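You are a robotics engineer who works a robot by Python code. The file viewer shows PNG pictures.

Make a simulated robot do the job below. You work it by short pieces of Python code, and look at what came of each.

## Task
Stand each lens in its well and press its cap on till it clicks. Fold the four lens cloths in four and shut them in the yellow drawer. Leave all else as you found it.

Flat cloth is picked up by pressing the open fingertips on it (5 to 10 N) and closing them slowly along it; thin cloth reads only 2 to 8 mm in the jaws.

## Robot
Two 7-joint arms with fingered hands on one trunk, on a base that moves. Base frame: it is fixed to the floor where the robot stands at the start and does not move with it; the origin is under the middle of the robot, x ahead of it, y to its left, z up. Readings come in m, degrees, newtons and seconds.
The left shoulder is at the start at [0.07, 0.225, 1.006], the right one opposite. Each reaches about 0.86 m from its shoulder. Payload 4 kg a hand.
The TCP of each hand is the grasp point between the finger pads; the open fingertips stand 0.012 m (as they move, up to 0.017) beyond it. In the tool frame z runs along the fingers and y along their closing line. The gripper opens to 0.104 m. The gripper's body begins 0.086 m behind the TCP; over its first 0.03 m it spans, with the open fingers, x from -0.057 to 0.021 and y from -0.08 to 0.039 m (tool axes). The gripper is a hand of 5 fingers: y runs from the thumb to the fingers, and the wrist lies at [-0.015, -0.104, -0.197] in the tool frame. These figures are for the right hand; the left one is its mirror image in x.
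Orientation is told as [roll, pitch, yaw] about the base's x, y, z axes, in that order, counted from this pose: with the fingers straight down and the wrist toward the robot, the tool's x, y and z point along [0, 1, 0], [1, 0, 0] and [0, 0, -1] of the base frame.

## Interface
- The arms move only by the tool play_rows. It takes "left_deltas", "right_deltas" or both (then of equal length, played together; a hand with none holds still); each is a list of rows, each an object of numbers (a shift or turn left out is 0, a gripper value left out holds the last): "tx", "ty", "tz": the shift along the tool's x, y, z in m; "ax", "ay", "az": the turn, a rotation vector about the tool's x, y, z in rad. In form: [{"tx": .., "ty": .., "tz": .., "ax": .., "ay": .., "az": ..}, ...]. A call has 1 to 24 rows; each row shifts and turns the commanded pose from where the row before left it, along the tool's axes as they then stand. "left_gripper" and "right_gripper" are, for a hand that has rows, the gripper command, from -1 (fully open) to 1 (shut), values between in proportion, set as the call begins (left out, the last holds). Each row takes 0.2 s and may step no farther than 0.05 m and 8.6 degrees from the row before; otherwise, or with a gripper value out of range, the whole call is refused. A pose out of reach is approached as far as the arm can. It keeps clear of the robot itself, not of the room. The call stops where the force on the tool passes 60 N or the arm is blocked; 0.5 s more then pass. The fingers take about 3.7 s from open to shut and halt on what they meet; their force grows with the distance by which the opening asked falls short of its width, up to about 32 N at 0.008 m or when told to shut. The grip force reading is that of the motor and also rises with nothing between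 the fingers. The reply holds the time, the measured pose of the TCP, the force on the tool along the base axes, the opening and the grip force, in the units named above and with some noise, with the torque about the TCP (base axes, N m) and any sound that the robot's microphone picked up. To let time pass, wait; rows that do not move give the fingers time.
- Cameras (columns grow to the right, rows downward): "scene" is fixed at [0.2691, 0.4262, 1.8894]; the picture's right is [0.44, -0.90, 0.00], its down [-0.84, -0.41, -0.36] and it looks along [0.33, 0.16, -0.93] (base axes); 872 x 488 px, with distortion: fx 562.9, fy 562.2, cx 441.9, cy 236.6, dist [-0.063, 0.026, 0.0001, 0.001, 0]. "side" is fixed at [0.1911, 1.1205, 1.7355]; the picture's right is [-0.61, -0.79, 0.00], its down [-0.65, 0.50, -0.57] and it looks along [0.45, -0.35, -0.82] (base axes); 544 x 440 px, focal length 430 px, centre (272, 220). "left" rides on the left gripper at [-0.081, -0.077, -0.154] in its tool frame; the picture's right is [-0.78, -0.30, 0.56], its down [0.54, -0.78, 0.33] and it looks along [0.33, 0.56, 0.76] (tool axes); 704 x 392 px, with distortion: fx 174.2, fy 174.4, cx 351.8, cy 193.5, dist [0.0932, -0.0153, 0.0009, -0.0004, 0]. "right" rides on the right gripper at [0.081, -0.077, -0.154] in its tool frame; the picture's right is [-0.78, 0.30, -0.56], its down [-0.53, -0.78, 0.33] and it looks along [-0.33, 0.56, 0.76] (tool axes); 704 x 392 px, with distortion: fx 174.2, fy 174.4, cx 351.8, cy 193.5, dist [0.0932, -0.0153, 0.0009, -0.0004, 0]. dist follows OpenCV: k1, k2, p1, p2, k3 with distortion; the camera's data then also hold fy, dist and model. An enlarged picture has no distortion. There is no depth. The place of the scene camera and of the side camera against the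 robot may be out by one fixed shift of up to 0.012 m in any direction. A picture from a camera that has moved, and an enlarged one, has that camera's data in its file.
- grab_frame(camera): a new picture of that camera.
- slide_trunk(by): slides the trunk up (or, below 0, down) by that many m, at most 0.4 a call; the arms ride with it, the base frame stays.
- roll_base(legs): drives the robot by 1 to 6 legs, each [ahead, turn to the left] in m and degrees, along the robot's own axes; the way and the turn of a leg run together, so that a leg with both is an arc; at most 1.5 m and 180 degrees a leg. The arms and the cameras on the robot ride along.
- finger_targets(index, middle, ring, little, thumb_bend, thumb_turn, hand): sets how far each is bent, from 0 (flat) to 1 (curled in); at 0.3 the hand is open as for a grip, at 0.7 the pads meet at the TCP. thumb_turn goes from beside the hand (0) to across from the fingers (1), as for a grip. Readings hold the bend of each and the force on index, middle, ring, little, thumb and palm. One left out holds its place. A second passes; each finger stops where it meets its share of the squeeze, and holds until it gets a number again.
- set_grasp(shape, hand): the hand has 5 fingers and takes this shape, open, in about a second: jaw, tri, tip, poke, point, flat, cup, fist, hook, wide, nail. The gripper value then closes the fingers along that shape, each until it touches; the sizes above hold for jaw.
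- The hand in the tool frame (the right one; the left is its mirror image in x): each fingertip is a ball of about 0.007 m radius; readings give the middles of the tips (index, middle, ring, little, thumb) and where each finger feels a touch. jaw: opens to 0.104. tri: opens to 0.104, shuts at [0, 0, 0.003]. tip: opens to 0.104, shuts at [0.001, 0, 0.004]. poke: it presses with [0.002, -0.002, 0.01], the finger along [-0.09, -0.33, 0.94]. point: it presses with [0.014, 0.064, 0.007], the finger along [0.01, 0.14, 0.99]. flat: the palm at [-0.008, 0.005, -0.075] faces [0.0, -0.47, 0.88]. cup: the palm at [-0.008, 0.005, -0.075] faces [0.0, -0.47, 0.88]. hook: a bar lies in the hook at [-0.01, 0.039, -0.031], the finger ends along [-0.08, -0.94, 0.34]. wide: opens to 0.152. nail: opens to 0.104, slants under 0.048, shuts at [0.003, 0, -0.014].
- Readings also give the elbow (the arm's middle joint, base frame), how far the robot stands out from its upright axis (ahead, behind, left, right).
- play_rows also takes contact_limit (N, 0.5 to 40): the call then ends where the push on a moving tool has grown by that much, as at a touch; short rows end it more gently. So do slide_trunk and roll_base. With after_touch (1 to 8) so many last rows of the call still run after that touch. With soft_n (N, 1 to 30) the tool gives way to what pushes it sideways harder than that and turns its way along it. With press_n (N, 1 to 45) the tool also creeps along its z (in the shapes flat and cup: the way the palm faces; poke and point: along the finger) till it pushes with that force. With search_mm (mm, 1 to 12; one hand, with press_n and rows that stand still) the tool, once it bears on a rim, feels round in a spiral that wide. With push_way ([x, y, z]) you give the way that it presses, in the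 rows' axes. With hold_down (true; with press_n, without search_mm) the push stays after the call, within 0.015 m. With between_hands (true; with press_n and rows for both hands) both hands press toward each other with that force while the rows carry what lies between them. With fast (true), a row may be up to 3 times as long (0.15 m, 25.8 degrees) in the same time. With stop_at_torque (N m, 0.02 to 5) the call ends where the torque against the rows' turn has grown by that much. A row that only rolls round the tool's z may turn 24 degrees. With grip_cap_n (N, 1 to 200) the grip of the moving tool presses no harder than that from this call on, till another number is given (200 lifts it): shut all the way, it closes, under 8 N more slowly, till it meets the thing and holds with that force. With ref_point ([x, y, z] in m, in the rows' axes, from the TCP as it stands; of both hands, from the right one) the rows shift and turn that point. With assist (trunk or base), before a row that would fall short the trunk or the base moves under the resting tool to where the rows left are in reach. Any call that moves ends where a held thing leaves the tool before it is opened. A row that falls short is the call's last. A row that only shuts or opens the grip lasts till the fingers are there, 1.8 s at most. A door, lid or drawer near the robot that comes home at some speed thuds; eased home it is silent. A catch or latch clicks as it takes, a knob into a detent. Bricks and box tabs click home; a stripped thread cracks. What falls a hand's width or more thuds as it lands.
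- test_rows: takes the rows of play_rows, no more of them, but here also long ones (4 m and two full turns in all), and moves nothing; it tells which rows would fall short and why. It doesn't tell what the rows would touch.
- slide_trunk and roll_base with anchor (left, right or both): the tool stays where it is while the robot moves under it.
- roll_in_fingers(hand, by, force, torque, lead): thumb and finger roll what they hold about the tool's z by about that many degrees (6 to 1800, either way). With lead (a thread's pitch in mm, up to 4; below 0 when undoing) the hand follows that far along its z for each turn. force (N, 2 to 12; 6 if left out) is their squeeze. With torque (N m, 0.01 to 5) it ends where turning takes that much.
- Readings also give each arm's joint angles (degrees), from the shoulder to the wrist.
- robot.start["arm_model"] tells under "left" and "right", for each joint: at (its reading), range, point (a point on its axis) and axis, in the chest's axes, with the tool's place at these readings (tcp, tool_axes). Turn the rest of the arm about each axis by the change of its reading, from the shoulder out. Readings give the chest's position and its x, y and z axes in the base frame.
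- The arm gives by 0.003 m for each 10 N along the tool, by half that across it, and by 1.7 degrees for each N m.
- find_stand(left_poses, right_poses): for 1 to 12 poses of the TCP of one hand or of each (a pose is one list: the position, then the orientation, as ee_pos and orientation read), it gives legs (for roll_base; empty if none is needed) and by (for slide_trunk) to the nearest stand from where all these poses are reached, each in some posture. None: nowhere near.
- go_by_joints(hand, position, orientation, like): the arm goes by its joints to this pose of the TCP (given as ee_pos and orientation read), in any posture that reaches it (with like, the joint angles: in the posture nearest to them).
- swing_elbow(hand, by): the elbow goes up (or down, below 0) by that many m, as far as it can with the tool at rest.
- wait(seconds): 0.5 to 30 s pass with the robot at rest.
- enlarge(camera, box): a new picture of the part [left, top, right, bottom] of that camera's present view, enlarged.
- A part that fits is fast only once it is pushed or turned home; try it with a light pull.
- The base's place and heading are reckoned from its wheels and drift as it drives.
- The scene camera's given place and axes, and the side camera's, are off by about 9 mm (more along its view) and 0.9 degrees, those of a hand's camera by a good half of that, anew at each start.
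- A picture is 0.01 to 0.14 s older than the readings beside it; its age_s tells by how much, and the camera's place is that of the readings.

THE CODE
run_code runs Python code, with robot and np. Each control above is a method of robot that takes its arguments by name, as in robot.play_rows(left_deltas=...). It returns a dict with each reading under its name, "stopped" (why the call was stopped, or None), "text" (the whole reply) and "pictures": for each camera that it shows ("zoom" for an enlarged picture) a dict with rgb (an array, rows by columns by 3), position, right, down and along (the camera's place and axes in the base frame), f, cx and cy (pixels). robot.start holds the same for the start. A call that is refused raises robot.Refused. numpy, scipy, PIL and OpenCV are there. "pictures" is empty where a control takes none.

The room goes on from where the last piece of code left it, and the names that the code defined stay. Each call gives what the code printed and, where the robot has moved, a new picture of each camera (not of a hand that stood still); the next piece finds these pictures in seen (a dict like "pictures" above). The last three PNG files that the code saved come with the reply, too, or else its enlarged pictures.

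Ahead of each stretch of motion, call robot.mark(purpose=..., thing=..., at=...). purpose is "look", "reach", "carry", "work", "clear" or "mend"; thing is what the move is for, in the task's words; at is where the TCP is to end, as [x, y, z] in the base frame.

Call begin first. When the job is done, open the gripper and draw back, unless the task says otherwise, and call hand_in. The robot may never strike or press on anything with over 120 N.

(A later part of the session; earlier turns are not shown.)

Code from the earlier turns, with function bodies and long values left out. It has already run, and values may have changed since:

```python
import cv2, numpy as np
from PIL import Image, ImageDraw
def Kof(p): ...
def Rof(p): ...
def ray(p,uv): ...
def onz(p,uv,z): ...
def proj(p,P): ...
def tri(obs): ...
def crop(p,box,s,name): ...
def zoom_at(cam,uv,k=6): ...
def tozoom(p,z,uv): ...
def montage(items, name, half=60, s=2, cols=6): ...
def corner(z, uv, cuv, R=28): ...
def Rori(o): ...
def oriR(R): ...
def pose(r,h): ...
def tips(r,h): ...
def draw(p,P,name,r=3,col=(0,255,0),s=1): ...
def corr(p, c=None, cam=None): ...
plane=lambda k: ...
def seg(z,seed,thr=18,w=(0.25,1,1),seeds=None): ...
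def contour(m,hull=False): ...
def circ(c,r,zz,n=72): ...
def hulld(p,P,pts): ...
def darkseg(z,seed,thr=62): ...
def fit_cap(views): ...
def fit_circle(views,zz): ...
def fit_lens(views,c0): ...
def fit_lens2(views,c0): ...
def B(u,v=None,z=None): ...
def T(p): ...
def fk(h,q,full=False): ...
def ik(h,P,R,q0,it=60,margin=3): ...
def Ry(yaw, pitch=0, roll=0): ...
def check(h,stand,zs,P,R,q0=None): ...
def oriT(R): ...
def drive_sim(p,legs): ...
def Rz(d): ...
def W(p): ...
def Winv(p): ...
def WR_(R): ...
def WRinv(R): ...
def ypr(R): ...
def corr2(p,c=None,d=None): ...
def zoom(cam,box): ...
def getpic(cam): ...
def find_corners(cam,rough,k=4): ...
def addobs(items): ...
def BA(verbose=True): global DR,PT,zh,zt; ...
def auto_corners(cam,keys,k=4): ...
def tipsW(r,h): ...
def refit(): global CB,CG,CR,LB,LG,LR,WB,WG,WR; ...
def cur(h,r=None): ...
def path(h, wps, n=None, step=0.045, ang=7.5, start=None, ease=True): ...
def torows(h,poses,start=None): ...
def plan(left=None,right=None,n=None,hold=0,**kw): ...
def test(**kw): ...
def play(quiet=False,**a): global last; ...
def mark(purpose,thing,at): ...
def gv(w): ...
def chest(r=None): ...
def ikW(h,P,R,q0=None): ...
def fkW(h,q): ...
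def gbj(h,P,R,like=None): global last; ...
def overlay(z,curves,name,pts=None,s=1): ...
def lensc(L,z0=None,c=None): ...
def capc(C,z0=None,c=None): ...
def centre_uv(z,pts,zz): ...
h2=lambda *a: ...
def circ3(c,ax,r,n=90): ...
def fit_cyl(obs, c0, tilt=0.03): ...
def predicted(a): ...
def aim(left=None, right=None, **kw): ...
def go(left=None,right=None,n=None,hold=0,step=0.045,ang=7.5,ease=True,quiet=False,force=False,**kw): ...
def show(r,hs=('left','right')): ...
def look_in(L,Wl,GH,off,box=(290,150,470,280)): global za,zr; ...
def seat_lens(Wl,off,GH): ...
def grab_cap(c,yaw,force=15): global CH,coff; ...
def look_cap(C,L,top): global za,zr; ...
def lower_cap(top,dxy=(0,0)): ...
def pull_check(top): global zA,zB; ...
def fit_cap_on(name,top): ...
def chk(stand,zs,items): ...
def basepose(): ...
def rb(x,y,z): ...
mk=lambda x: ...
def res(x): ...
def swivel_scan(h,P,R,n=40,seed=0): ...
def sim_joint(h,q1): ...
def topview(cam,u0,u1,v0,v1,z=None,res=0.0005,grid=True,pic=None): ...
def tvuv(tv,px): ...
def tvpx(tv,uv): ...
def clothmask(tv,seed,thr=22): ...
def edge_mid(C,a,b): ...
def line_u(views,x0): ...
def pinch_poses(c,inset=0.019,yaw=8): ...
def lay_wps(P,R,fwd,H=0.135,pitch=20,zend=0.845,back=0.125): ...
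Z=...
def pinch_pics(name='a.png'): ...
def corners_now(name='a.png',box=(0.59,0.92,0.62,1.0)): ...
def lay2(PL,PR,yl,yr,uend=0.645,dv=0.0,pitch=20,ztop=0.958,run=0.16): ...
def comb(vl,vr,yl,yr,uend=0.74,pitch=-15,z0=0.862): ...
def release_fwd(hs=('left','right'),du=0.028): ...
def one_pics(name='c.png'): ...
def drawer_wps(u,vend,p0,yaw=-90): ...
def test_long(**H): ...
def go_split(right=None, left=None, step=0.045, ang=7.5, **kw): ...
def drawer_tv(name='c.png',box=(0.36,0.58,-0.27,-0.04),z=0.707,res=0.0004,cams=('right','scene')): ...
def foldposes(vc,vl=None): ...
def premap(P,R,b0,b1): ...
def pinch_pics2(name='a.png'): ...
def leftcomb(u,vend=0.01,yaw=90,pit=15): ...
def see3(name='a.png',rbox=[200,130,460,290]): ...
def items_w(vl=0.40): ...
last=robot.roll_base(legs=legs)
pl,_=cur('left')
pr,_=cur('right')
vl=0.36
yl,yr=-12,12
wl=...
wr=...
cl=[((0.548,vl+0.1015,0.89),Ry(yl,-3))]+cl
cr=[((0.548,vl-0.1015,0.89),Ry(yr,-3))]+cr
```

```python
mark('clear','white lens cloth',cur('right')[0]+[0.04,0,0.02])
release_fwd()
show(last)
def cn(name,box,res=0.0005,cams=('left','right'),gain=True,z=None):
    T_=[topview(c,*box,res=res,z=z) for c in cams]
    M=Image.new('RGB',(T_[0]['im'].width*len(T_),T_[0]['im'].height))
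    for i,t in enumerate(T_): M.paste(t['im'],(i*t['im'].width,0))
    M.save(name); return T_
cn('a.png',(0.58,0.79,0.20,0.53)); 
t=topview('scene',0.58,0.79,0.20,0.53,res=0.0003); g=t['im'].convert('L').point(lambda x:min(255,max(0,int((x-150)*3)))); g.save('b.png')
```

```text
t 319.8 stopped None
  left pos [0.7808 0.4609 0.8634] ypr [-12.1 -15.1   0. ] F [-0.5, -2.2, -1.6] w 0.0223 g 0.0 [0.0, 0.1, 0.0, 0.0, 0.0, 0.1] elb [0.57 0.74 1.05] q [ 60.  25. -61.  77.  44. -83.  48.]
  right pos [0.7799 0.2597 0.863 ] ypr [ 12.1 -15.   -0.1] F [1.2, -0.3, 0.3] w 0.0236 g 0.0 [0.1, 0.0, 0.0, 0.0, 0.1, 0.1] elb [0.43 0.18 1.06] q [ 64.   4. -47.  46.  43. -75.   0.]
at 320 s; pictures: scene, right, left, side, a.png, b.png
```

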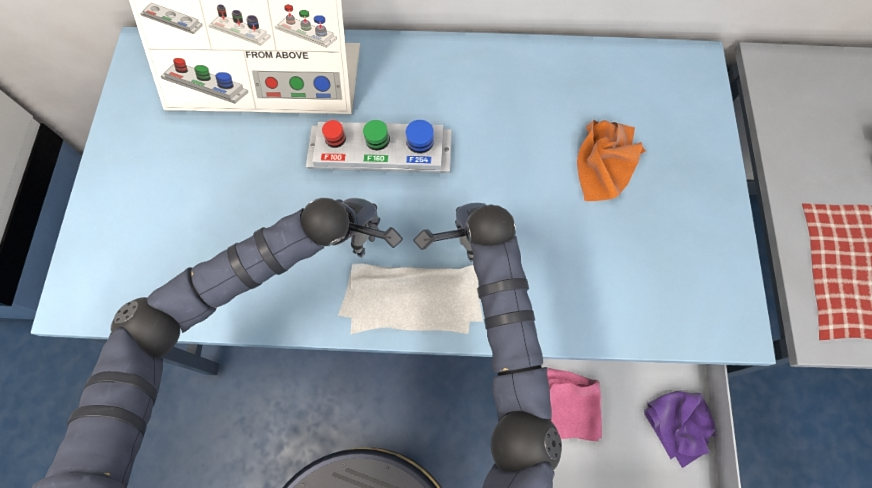

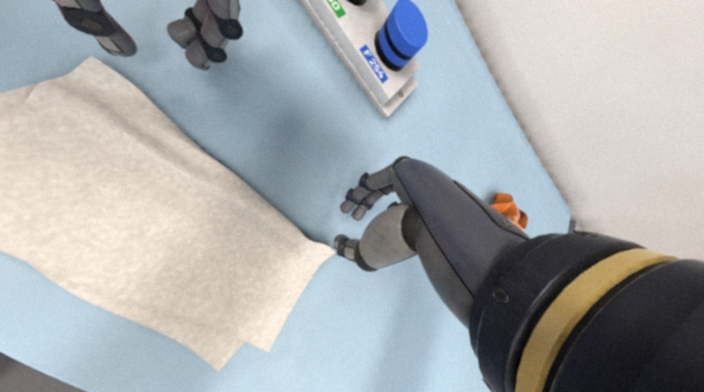

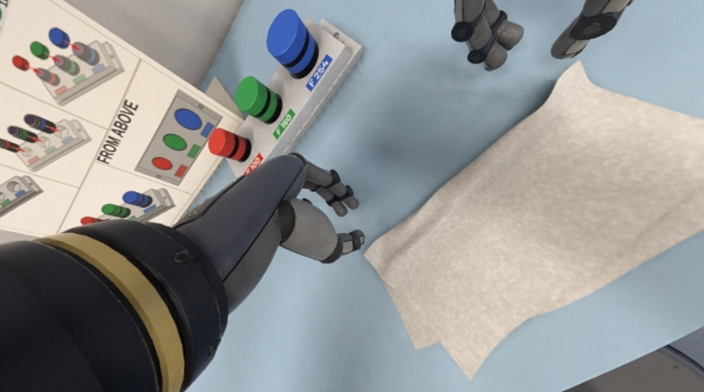

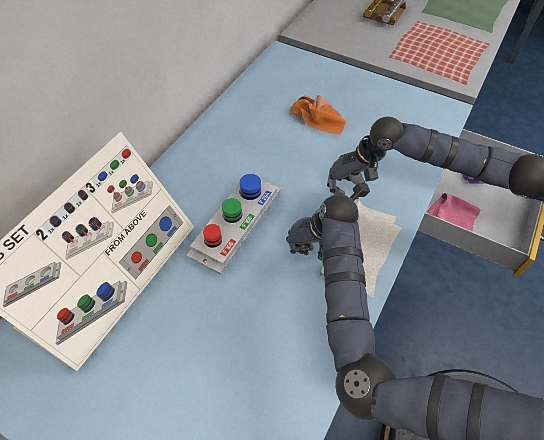

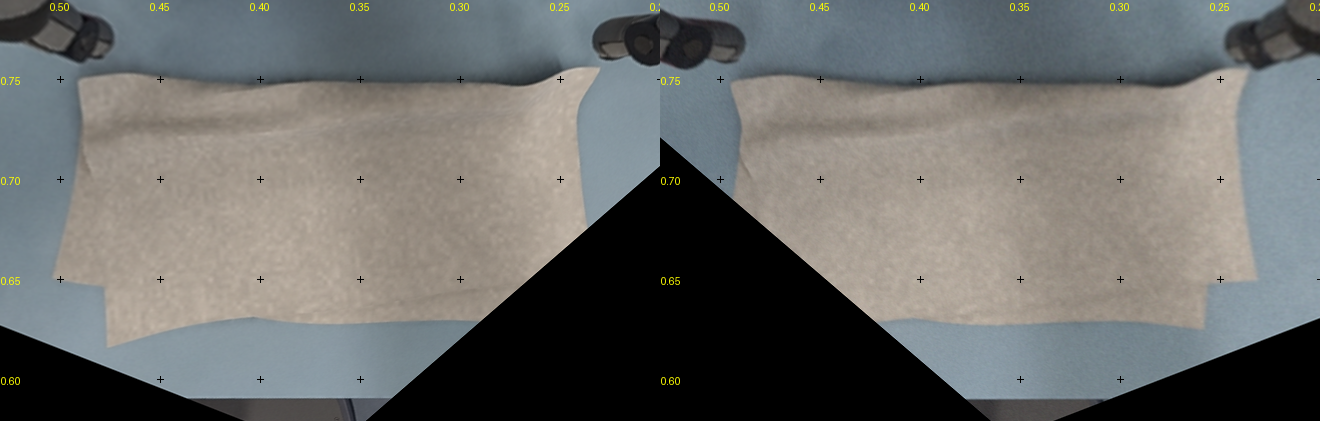

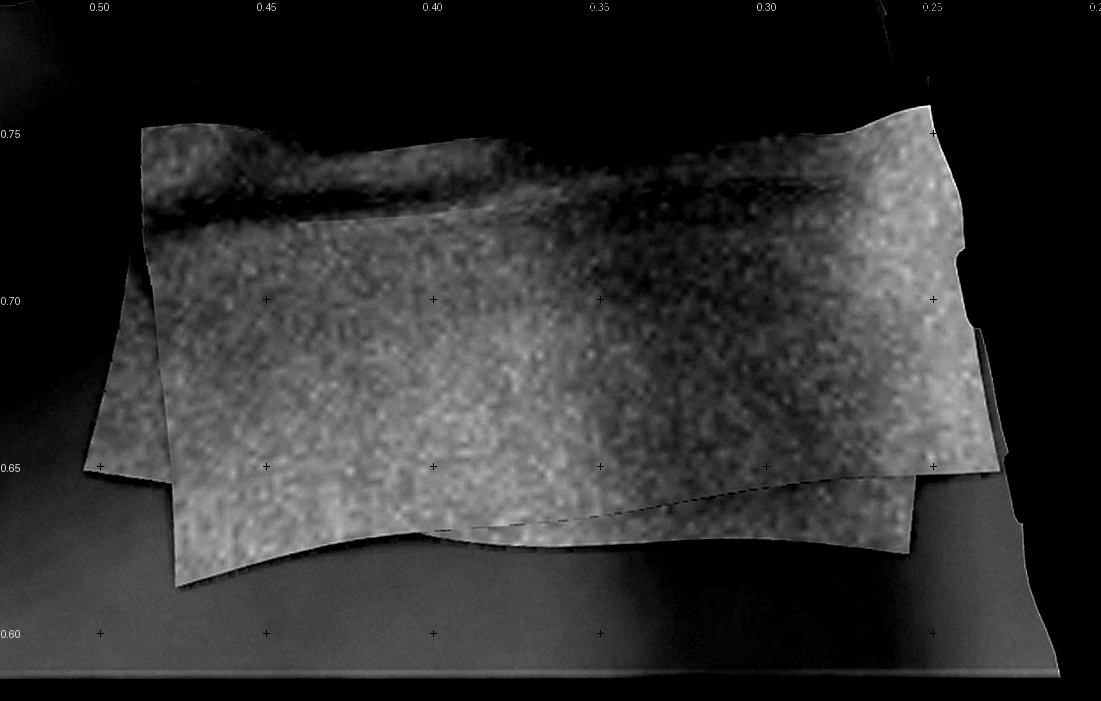

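```python
iL=np.array([0.629,0.442]); tL=np.array([0.620,0.488]); iR=np.array([0.685,0.2405]); tR=np.array([0.639,0.2375])
def from_tips(i,t,z=0.836):
    d=i-t; return np.r_[(i+t)/2,z],np.degrees(np.arctan2(d[1],d[0])),np.linalg.norm(d)-0.0145
CL,yL,wL=from_tips(iL,tL); CR,yR,wR=from_tips(iR,tR); print(CL,yL,wL,CR,yR,wR)
wl=[((0.70,0.475,0.885),Ry(-50,-5)),(CL+[0,0,0.022],Ry(yL))]; wr=[((0.71,0.245,0.88),Ry(8,-5)),(CR+[0,0,0.022],Ry(yR))]
test(left=wl,right=wr)
print(ikW('left',CL,Ry(yL))[:3]); print(ikW('left',(0.76,0.48,0.94),Ry(yL))[:3]); print(ikW('right',(0.75,0.26,0.93),Ry(yR))[:3])
```

```text
[0.6245 0.465  0.836 ] -78.92979742206063 0.03237216658103185 [0.662 0.239 0.836] 3.7313969991604465 0.03159772228646448
{'left_deltas': 11, 'right_deltas': 11} every row is in reach
left fingertips at the last pose, as now bent (base frame): [[0.391, 0.643, 0.854], [0.406, 0.652, 0.854], [0.405, 0.683, 0.914], [0.415, 0.69, 0.92], [0.378, 0.678, 0.855]]
right fingertips at the last pose, as now bent (base frame): [[0.522, 0.482, 0.854], [0.53, 0.467, 0.854], [0.515, 0.441, 0.914], [0.519, 0.431, 0.92], [0.493, 0.458, 0.855]]
(array([ 47.3454,  44.9397, -64.871 , 108.5478,  64.7162, -55.3738,  -7.1431]), np.float64(2.3263411494723067e-16), np.float64(2.15089820667387e-14))
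(array([ 64.0169,  39.1713, -58.7775,  84.0915,  84.3416, -67.5896, -26.6284]), np.float64(2.7194799110210365e-16), np.float64(3.5483727056120867e-14))
(array([ 62.0497,  21.1703, -57.3699,  81.4672,  42.6763, -72.5728,  28.5236]), np.float64(3.885780586188048e-16), np.float64(8.318213935877877e-14))
at 320 s; pictures: scene, side
```

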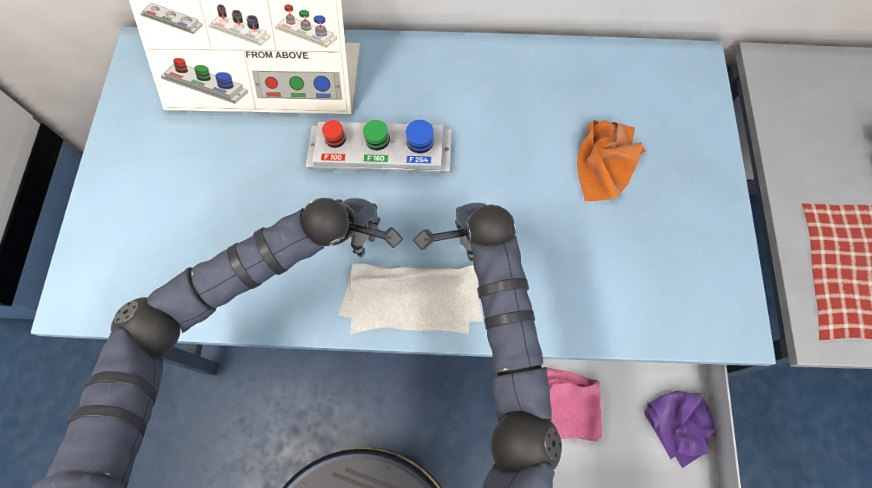

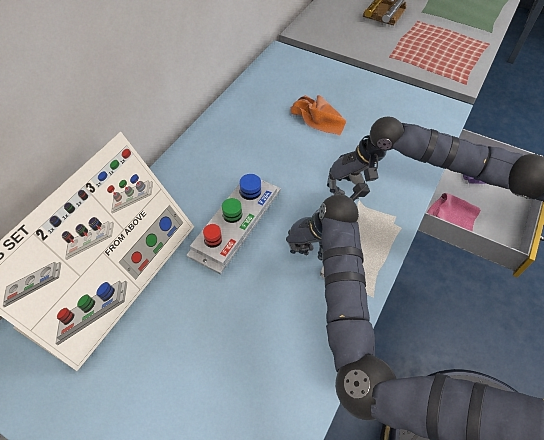

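```python
mark('mend','white lens cloth',CR+[0,0,0.022])
last=robot.set_grasp(shape='tip',hand='left'); last=robot.set_grasp(shape='tip',hand='right')
go(left=wl,right=wr,left_gripper=gv(wL),right_gripper=gv(wR),hold=3)
def tipsW(h):
    p,R=cur(h); return p+np.array(last[h+'_fingertips'])@R.T
print(last['left_fingertips'],last['right_fingertips']); print(tipsW('left')[[0,4]].round(4),tipsW('right')[[0,4]].round(4))
a=topview('left',0.59,0.70,0.40,0.53,res=0.0002); b=topview('right',0.60,0.71,0.19,0.32,res=0.0002)
M=Image.new('RGB',(1300,550)); M.paste(a['im'],(0,0)); M.paste(b['im'],(650,0)); M.save('a.png')
```

```text
t 324.9 stopped None
  left pos [0.6243 0.4645 0.858 ] ypr [-79.1  -0.2  -0.1] F [-2.0, -1.8, -0.5] w 0.0319 g 0.2 [0.0, 0.1, 0.1, 0.1, 0.1, 0.0] elb [0.52 0.86 1.04] q [ 49.  45. -64. 110.  66. -58.  -6.]
  right pos [0.6618 0.24   0.8579] ypr [ 3.7 -0.2  0.2] F [2.6, 0.3, 1.5] w 0.0304 g 0.1 [0.0, 0.0, 0.1, 0.0, 0.1, 0.0] elb [0.29 0.08 0.97] q [ 39.  28. -44. 100.  32. -75.  26.]
[[0.0001, 0.0236, 0.0037], [0.0093, -0.0043, -0.0471], [0.0248, -0.0072, -0.0553], [0.0364, -0.008, -0.0617], [-0.0001, -0.0231, 0.0029]] [[-0.0001, 0.0239, 0.0039], [-0.0092, -0.004, -0.0476], [-0.025, -0.0074, -0.0551], [-0.0356, -0.0083, -0.062], [0.0, -0.0236, 0.002]]
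[[0.6288 0.4414 0.8542]
 [0.6198 0.4872 0.8552]] [[0.6857 0.2415 0.8539]
 [0.6383 0.2385 0.856 ]]
at 325 s; pictures: scene, right, left, side, a.png
```

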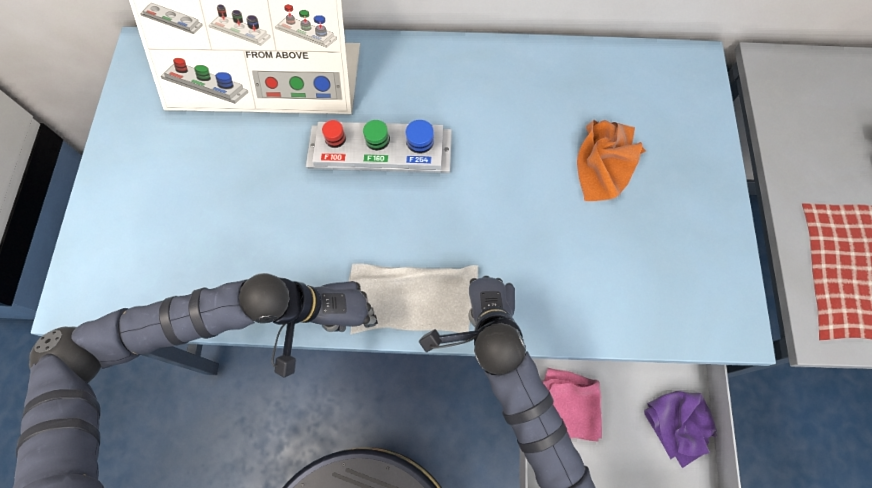

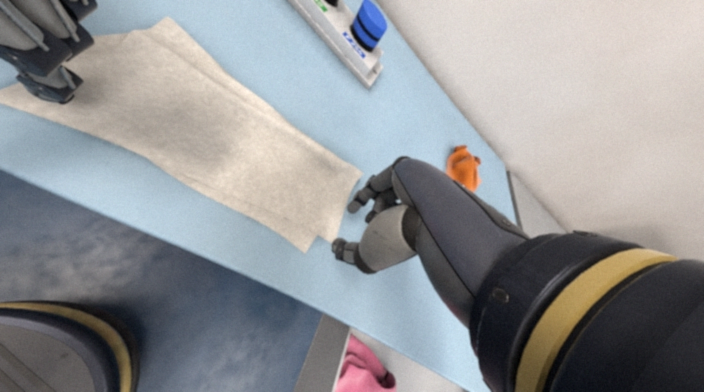

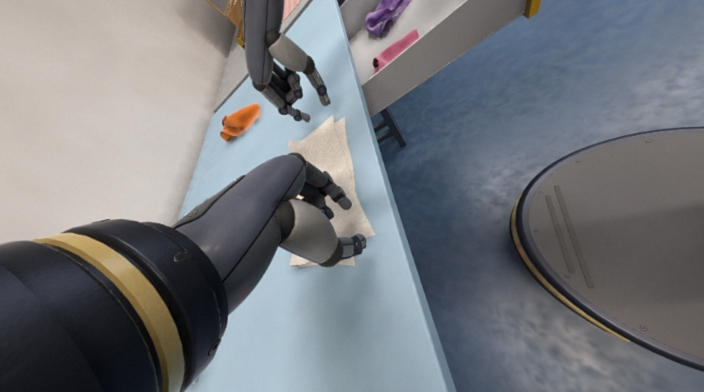

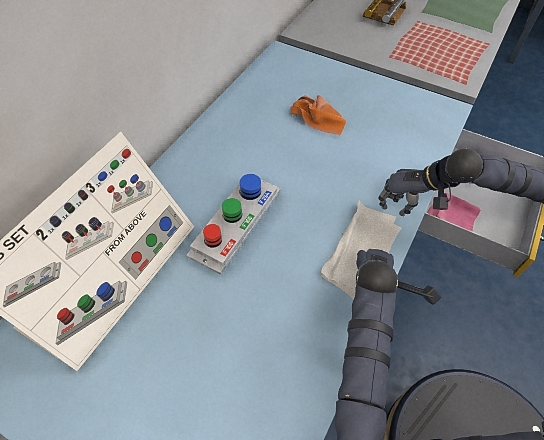

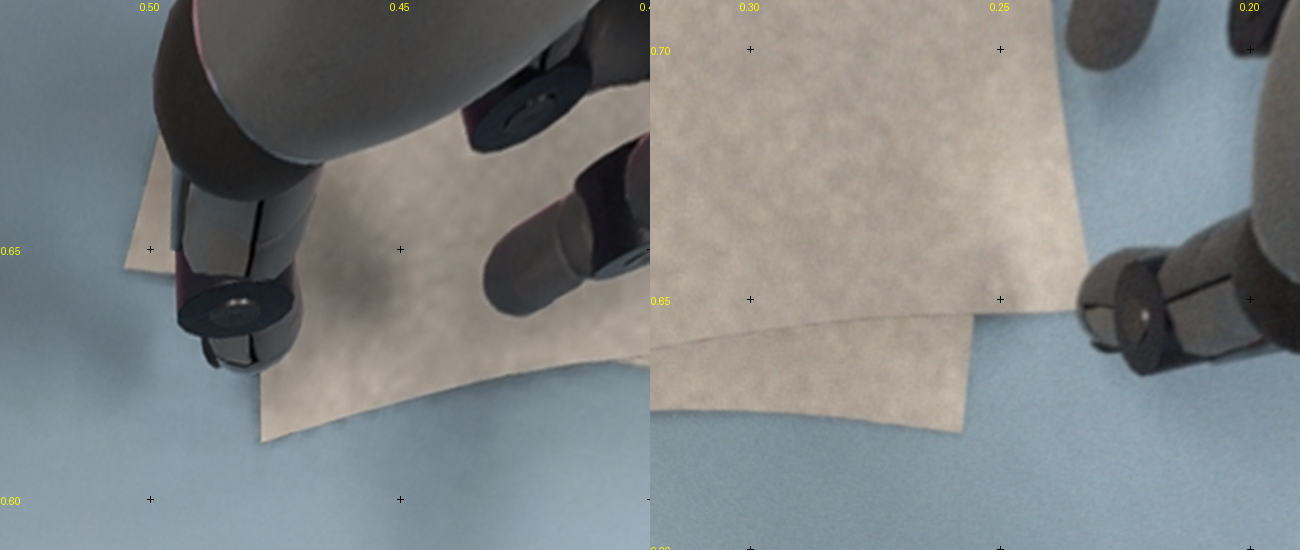

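```python
CL2=np.array([0.622,0.465,0.836]); CR2=np.array([0.6603,0.2408,0.836])
mark('mend','white lens cloth',CR2)
go(left=[(CL2,Ry(yL,2))],right=[(CR2,Ry(yR,2.5))],step=0.012,quiet=True)
play(left_deltas=Z*6,right_deltas=Z*6,press_n=7)
def own_pics(name='a.png'):
    M=Image.new('RGB',(1408,784))
    M.paste(Image.fromarray(zoom('left',[305,175,425,255])['rgb']).resize((704,392)),(0,0))
    M.paste(Image.fromarray(zoom('right',[280,175,400,255])['rgb']).resize((704,392)),(704,0))
    for i,(c,o) in enumerate((('right','left'),('left','right'))):
        uv=proj(corr2(getpic(c)),B(cur(o)[0]))
        if 0<uv[0]<704 and 0<uv[1]<392: M.paste(Image.fromarray(zoom_at(c,uv,6)['rgb']),(704*i,392))
    M.save(name)
own_pics('b.png')
play(left_deltas=Z*2,right_deltas=Z*2,left_gripper=gv(0.014),right_gripper=gv(0.014),grip_cap_n=6,press_n=7)
own_pics('a.png')
```

```text
t 327.5 stopped None
  left pos [0.6228 0.4647 0.8325] ypr [-78.6   2.1   0.1] F [-2.0, 1.3, 7.1] w 0.0329 g 0.0 [0.0, 0.0, 0.1, 0.1, 9.5, 0.0] elb [0.51 0.87 1.03] q [ 45.  46. -64. 109.  64. -53.  -8.]
  right pos [0.6603 0.2414 0.8331] ypr [3.8 2.6 0.2] F [2.3, -1.1, 7.1] w 0.0316 g 0.0 [0.0, 0.0, 0.0, 0.1, 5.7, 0.0] elb [0.28 0.08 0.96] q [ 36.  28. -45.  99.  28. -69.  26.]
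t 329.6 stopped None
  left pos [0.6222 0.4633 0.8318] ypr [-78.6   2.5   0.1] F [1.7, -1.2, 8.8] w 0.0139 g 0.1 [0.0, 0.0, 0.1, 0.0, 8.7, 0.0] elb [0.5  0.87 1.03] q [ 45.  46. -64. 109.  64. -52.  -8.]
  right pos [0.6609 0.2415 0.8313] ypr [3.8 2.8 0.3] F [2.4, 1.4, 7.2] w 0.0118 g 1.4 [0.5, 0.1, 0.0, 0.1, 4.7, 0.0] elb [0.28 0.08 0.96] q [ 35.  28. -45.  99.  28. -68.  26.]
at 330 s; pictures: scene, right, left, side, b.png, a.png
```

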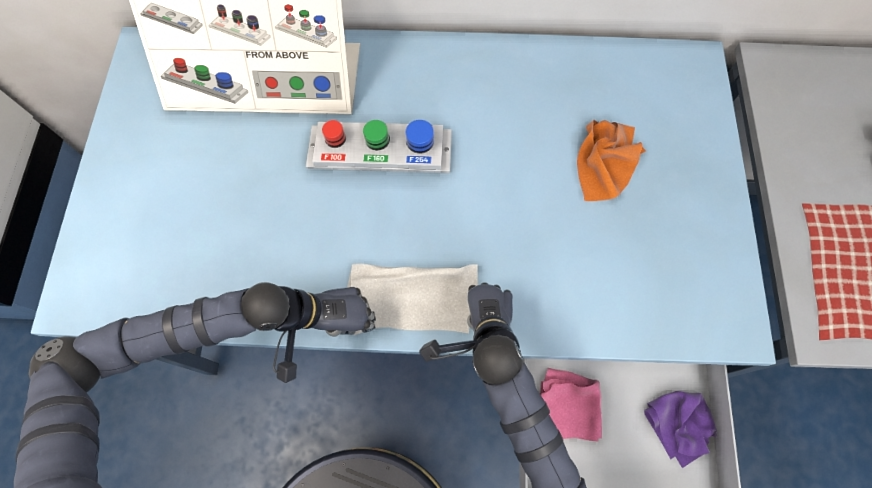

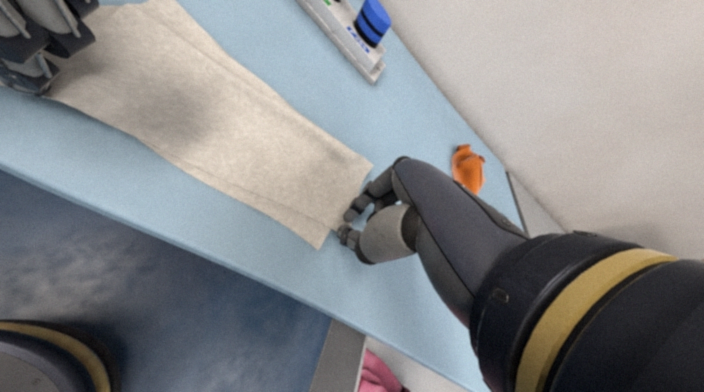

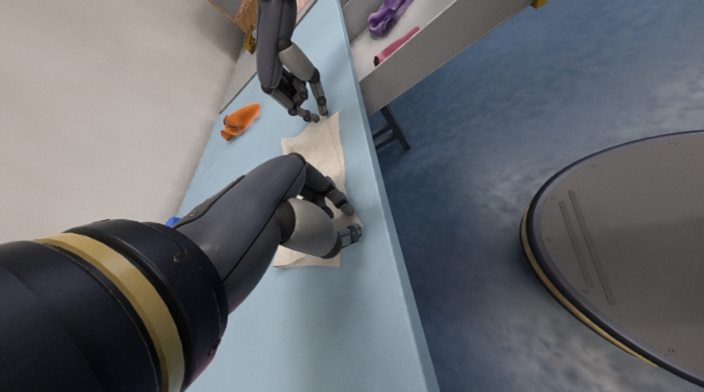

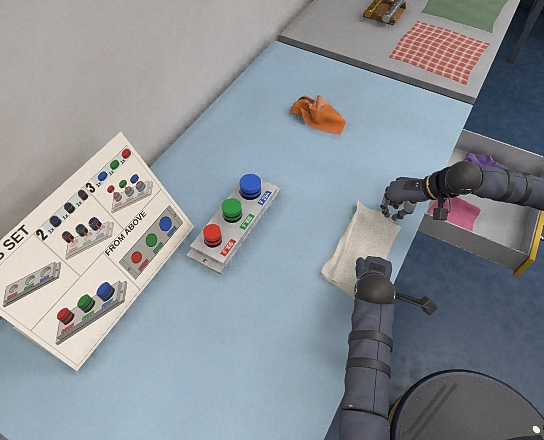

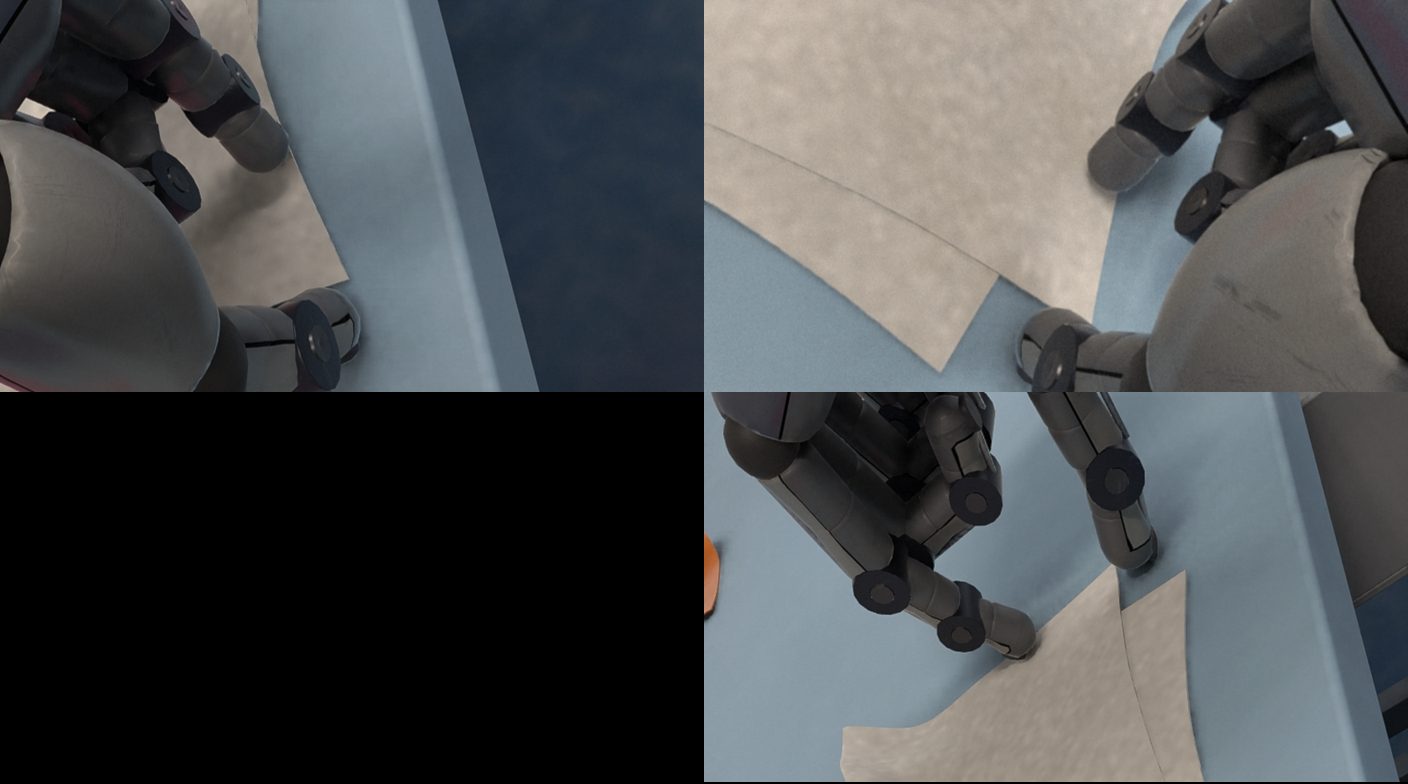

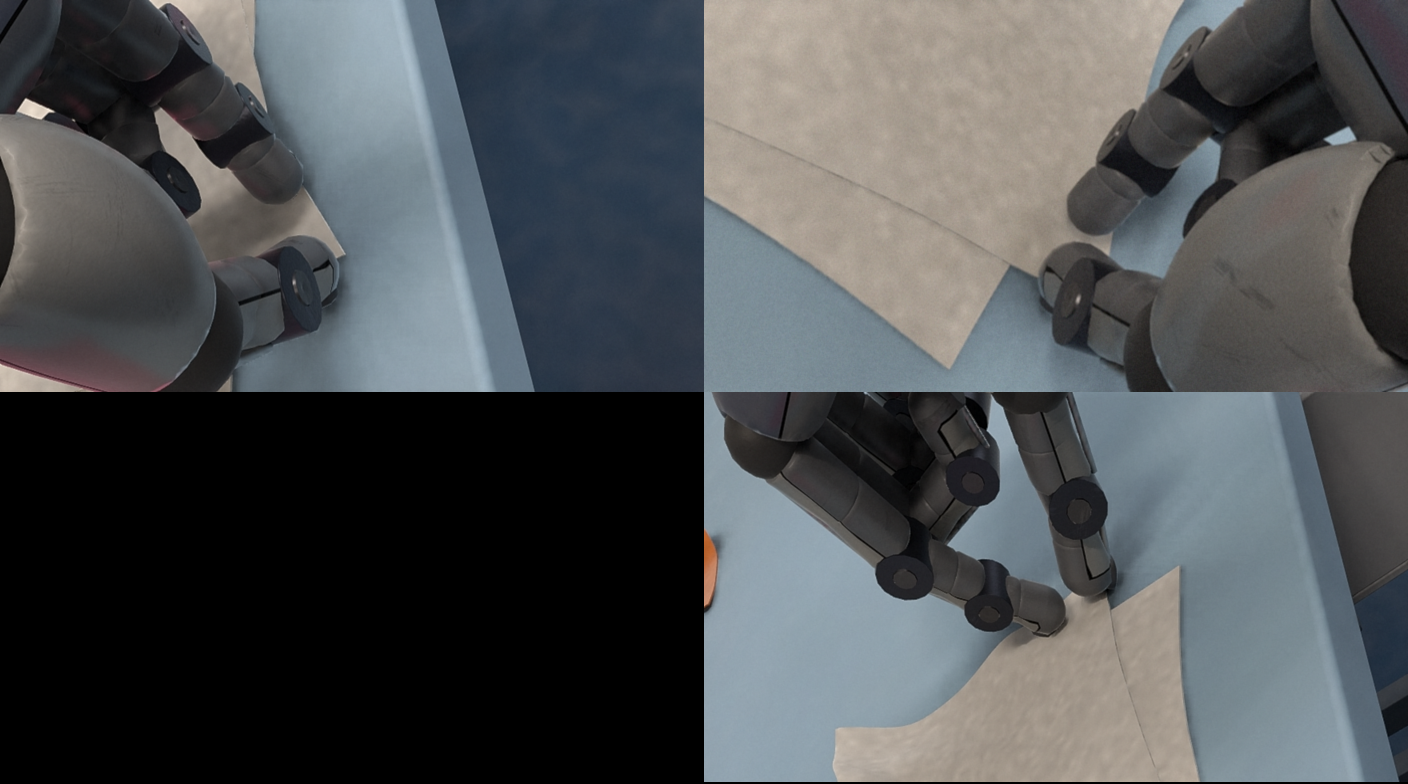

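```python
print(last['left_fingertips'],last['right_fingertips']); print(tipsW('left')[[0,4]].round(4),tipsW('right')[[0,4]].round(4))
a=topview('left',0.59,0.70,0.40,0.53,res=0.0002); b=topview('right',0.61,0.72,0.19,0.32,res=0.0002)
M=Image.new('RGB',(1300,550)); M.paste(a['im'],(0,0)); M.paste(b['im'],(650,0)); M.save('a.png')
print(last['text'])
```

```text
[[-0.0021, 0.0141, 0.0042], [0.0093, -0.0043, -0.0471], [0.0248, -0.0072, -0.0553], [0.0364, -0.008, -0.0617], [-0.0001, -0.0118, 0.0019]] [[0.0005, 0.0101, 0.0028], [-0.0079, -0.004, -0.0528], [-0.0245, -0.0056, -0.0596], [-0.0352, -0.0069, -0.0662], [0.0018, -0.0088, 0.0013]]
[[0.6229 0.4489 0.8282]
 [0.6198 0.4748 0.8294]] [[0.6711 0.2427 0.829 ]
 [0.6521 0.2427 0.8296]]
t: 329.6
left_ee_pos: [0.3876, 0.6598, 0.8318]
left_orientation: [0.1, -2.5, -56.3]
left_contact_force: [1.7, -1.2, 8.8]
left_mean force: [0.99, 0.03, 7.12]
left_ft_torque: [0.02, 0.26, -0.16]
left_grip_width: 0.0139
left_gripper_force: 0.1
left_shape: tip
left_bend: [0.64, 0.93, 0.95, 0.96, 0.65, 1.0]
left_finger forces: [0.0, 0.0, 0.1, 0.0, 8.7, 0.0]
left_fingertips: [[-0.0021, 0.0141, 0.0042], [0.0093, -0.0043, -0.0471], [0.0248, -0.0072, -0.0553], [0.0364, -0.008, -0.0617], [-0.0001, -0.0118, 0.0019]]
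left_touch: [-, -, -, -, [-0.0042, -0.0146, 0.0095]]
left_joint angles: [44.9, 45.5, -64.0, 108.8, 63.9, -52.2, -7.9]
left_elbow: [0.126, 0.989, 1.027]
right_ee_pos: [0.5076, 0.4692, 0.8313]
right_orientation: [0.3, -2.8, 26.1]
right_contact_force: [2.4, 1.4, 7.2]
right_mean force: [1.29, 1.06, 6.93]
right_ft_torque: [-0.25, 0.36, 0.15]
right_grip_width: 0.0118
right_gripper_force: 1.4
right_shape: tip
right_bend: [0.68, 0.97, 0.98, 0.99, 0.66, 1.0]
right_finger forces: [0.5, 0.1, 0.0, 0.1, 4.7, 0.0]
right_fingertips: [[0.0005, 0.0101, 0.0028], [-0.0079, -0.004, -0.0528], [-0.0245, -0.0056, -0.0596], [-0.0352, -0.0069, -0.0662], [0.0018, -0.0088, 0.0013]]
right_touch: [[0.004, 0.0112, 0.0119], -, -, -, [0.0038, -0.0112, 0.0116]]
right_joint angles: [35.3, 28.0, -44.9, 99.0, 28.0, -68.3, 26.1]
right_elbow: [0.211, 0.178, 0.959]
left joints allow a turn about the tool's z of: [180.0, -100.0]
right joints allow a turn about the tool's z of: [100.0, -180.0]
trunk travel left (down, up): [-0.688, 0.252]
robot x, y, heading: [-0.0779, 0.5165, 5.6]
stands out: [0.62, 0.27, 0.52, 0.45]
chest position: [-0.0786, 0.5184, 1.1935]
chest axes: [[0.9952, 0.0979, 0.0012], [-0.0979, 0.9952, 0.0003], [-0.0012, -0.0004, 1.0]]
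at 330 s; pictures: a.png
```

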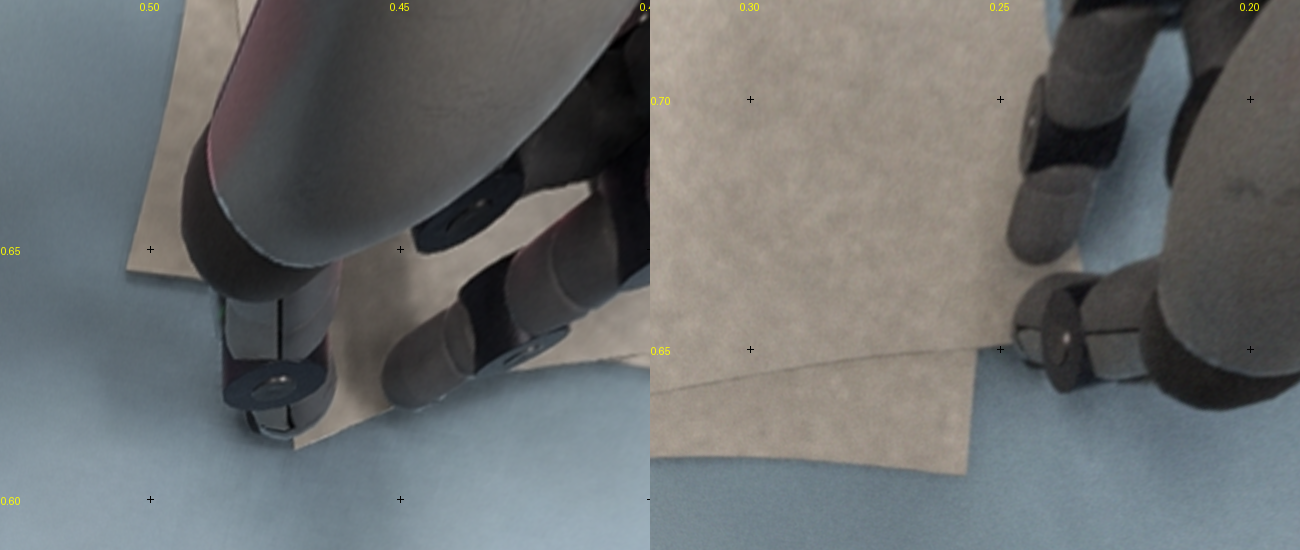

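```python
CL3,yL,wL=from_tips(np.array([0.629,0.435]),np.array([0.617,0.480])); CR3,yR,wR=from_tips(np.array([0.688,0.2425]),np.array([0.642,0.239])); print(CL3,yL,CR3,yR)
mark('mend','white lens cloth',CR3)
go(left=[(CL3+[0,0,0.004],Ry(yL,-0.5))],right=[(CR3+[0,0,0.004],Ry(yR,-0.3))],n=1,quiet=True)
go(left=[(CL3+[0,0,0.004],None)],right=[(CR3+[0,0,0.004],None)],n=3,left_gripper=gv(0.033),right_gripper=gv(0.033),quiet=True)
go(left=[(CL3,None)],right=[(CR3,None)],n=1,quiet=True)
play(left_deltas=Z*5,right_deltas=Z*5,press_n=7)
own_pics('b.png')
play(left_deltas=Z*2,right_deltas=Z*2,left_gripper=gv(0.016),right_gripper=gv(0.016),grip_cap_n=6,press_n=7)
own_pics('a.png')
```

```text
[0.623  0.4575 0.836 ] -75.06858282186244 [0.665  0.2407 0.836 ] 4.351077951573894
t 333.9 stopped None
  left pos [0.6236 0.4567 0.8324] ypr [-75.2  -0.    0.3] F [-0.6, -0.9, 7.8] w 0.0307 g 0.1 [0.9, 0.0, 0.2, 0.0, 0.1, 0.0] elb [0.51 0.86 1.02] q [ 46.  43. -64. 109.  59. -56.  -1.]
  right pos [0.6652 0.2417 0.8322] ypr [ 4.3  0.1 -0.4] F [0.9, -0.2, 6.1] w 0.0332 g 0.0 [2.5, 0.1, 0.1, 0.1, 1.6, 0.1] elb [0.29 0.09 0.96] q [ 38.  27. -46.  97.  30. -71.  25.]
t 335.4 stopped None
  left pos [0.6238 0.457  0.8309] ypr [-75.1  -0.4   0.2] F [-0.2, -1.9, 5.7] w 0.013 g 1.0 [0.1, 0.0, 0.1, 0.0, 0.8, 0.0] elb [0.51 0.85 1.02] q [ 46.  43. -64. 109.  59. -56.  -1.]
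  right pos [0.6649 0.2415 0.8304] ypr [ 4.3 -0.1 -0.4] F [1.4, 1.5, 5.7] w 0.0161 g 4.8 [3.3, 0.1, 0.0, 0.1, 0.1, 0.1] elb [0.29 0.09 0.96] q [ 38.  27. -46.  96.  30. -71.  24.]
at 335 s; pictures: scene, right, left, side, b.png, a.png
```

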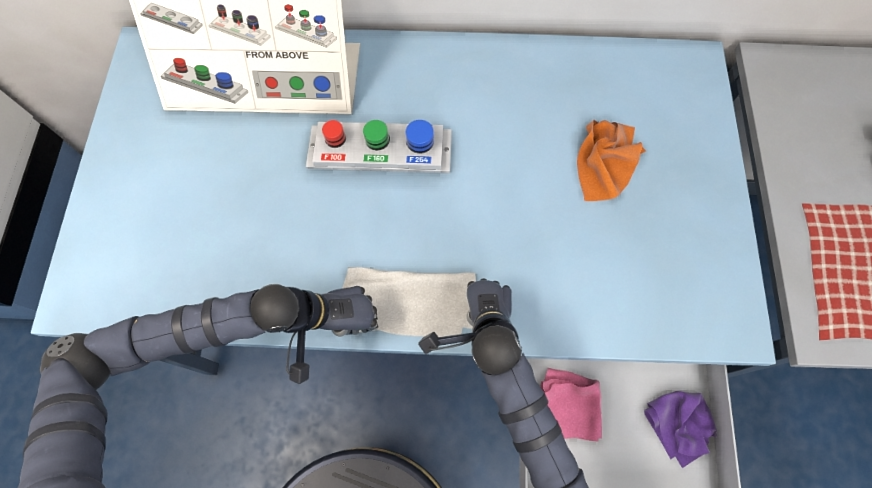

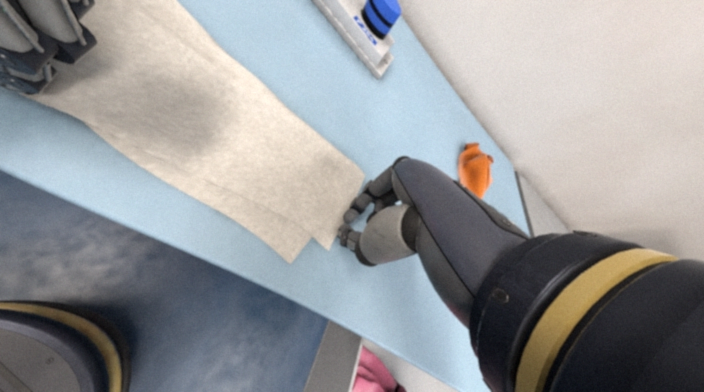

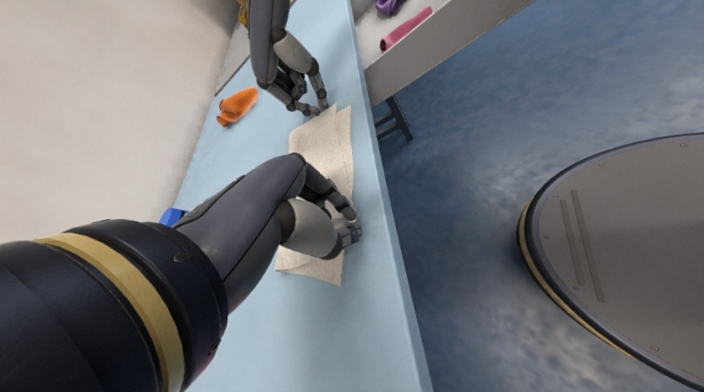

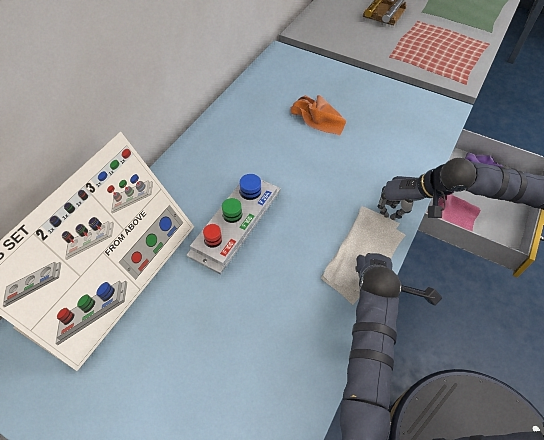

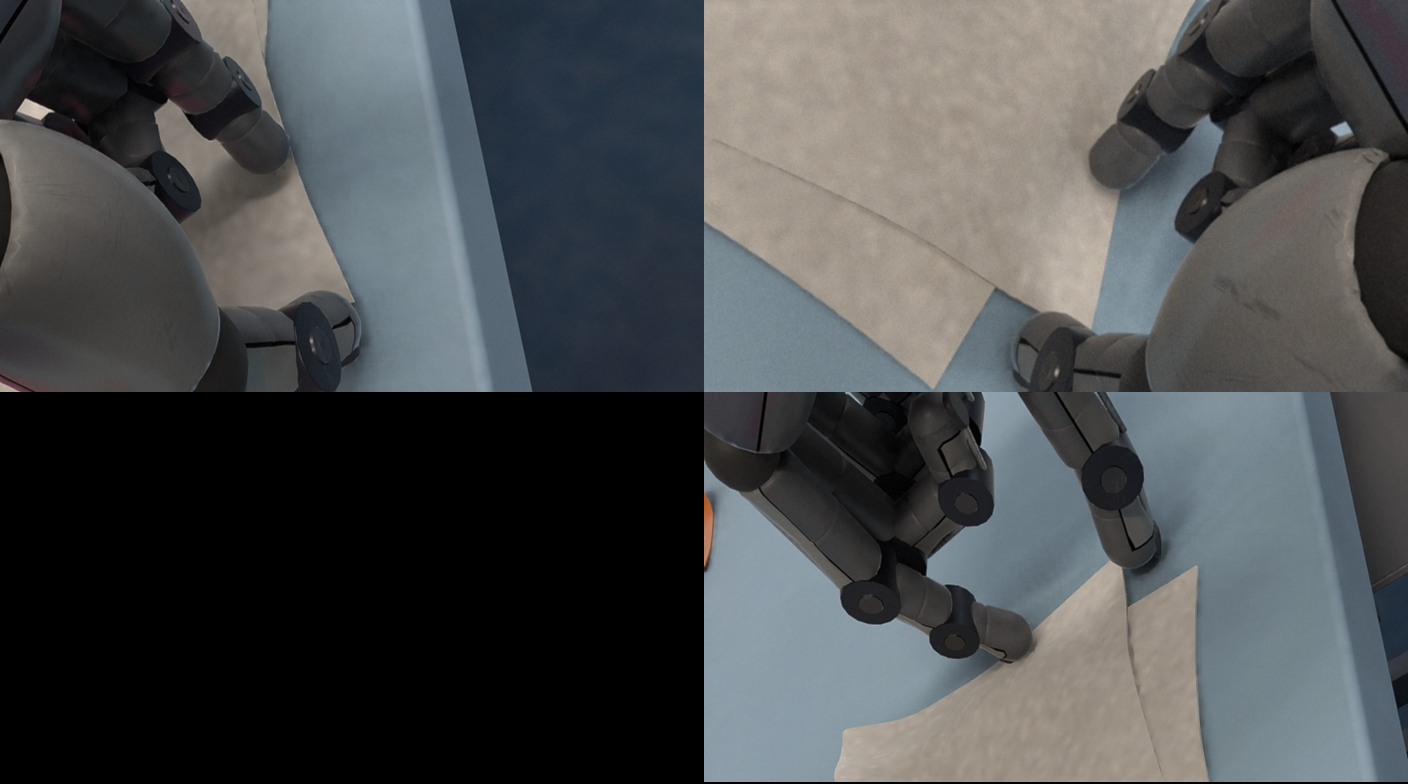

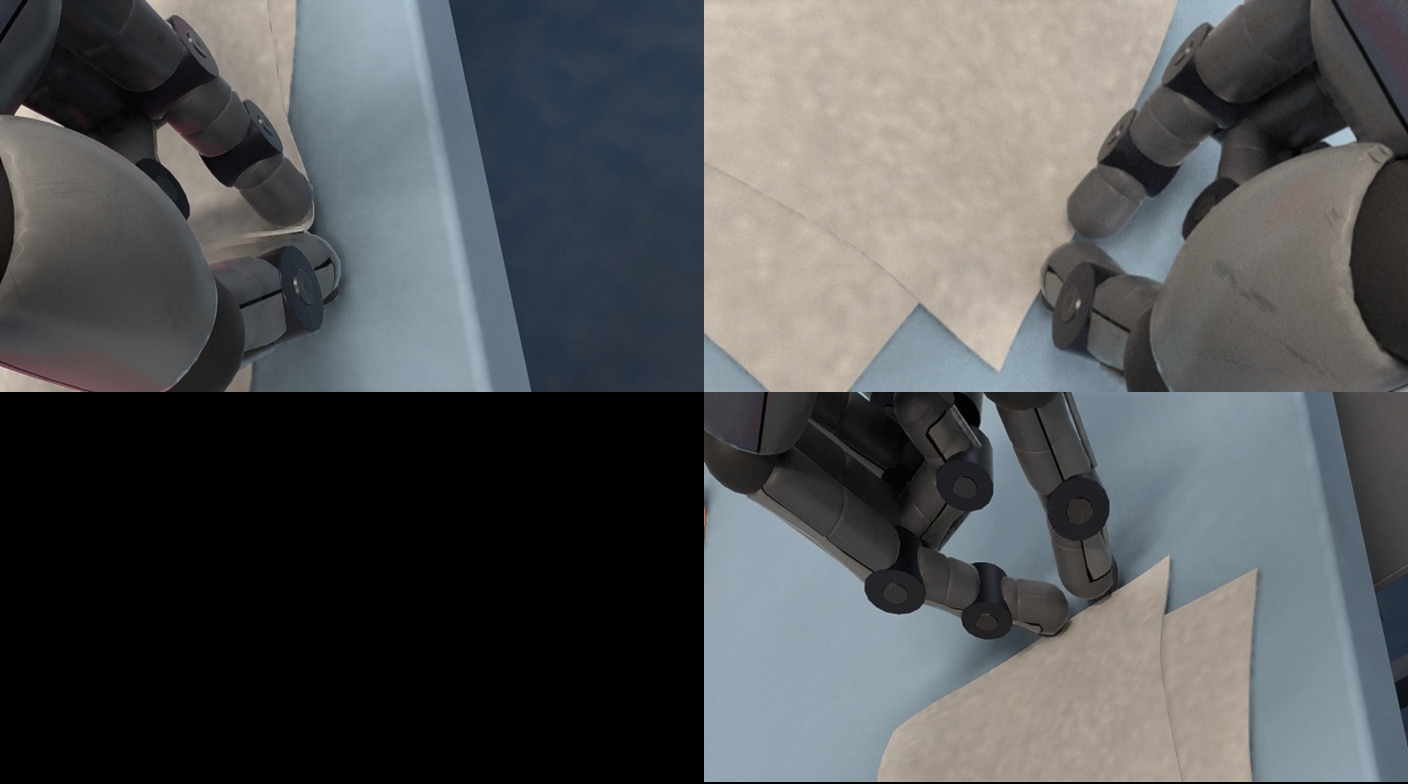

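```python
play(left_deltas=Z*3,left_gripper=1,grip_cap_n=12,press_n=5)
own_pics('b.png')
a=topview('left',0.59,0.70,0.40,0.53,res=0.0002); b=topview('right',0.59,0.77,0.20,0.33,res=0.0002)
M=Image.new('RGB',(1300,900)); M.paste(a['im'],(0,0)); M.paste(b['im'],(650,0)); M.save('a.png')
```

```text
t 336.0 stopped stopped in row 1 (right hand): the held thing left the tool; the commanded pose is now the measured one
  left pos [0.6244 0.4568 0.8315] ypr [-75.2  -0.3   0.2] F [-0.4, -2.3, -2.4] w 0.0087 g 10.9 [0.0, 0.0, 0.0, 0.1, 0.0, 0.0] elb [0.51 0.85 1.02] q [ 46.  43. -64. 109.  59. -56.  -1.]
  | stopped in row 1 (right hand): the held thing left the tool; the commanded pose is now the measured one
at 336 s; pictures: scene, left, side, b.png, a.png
```

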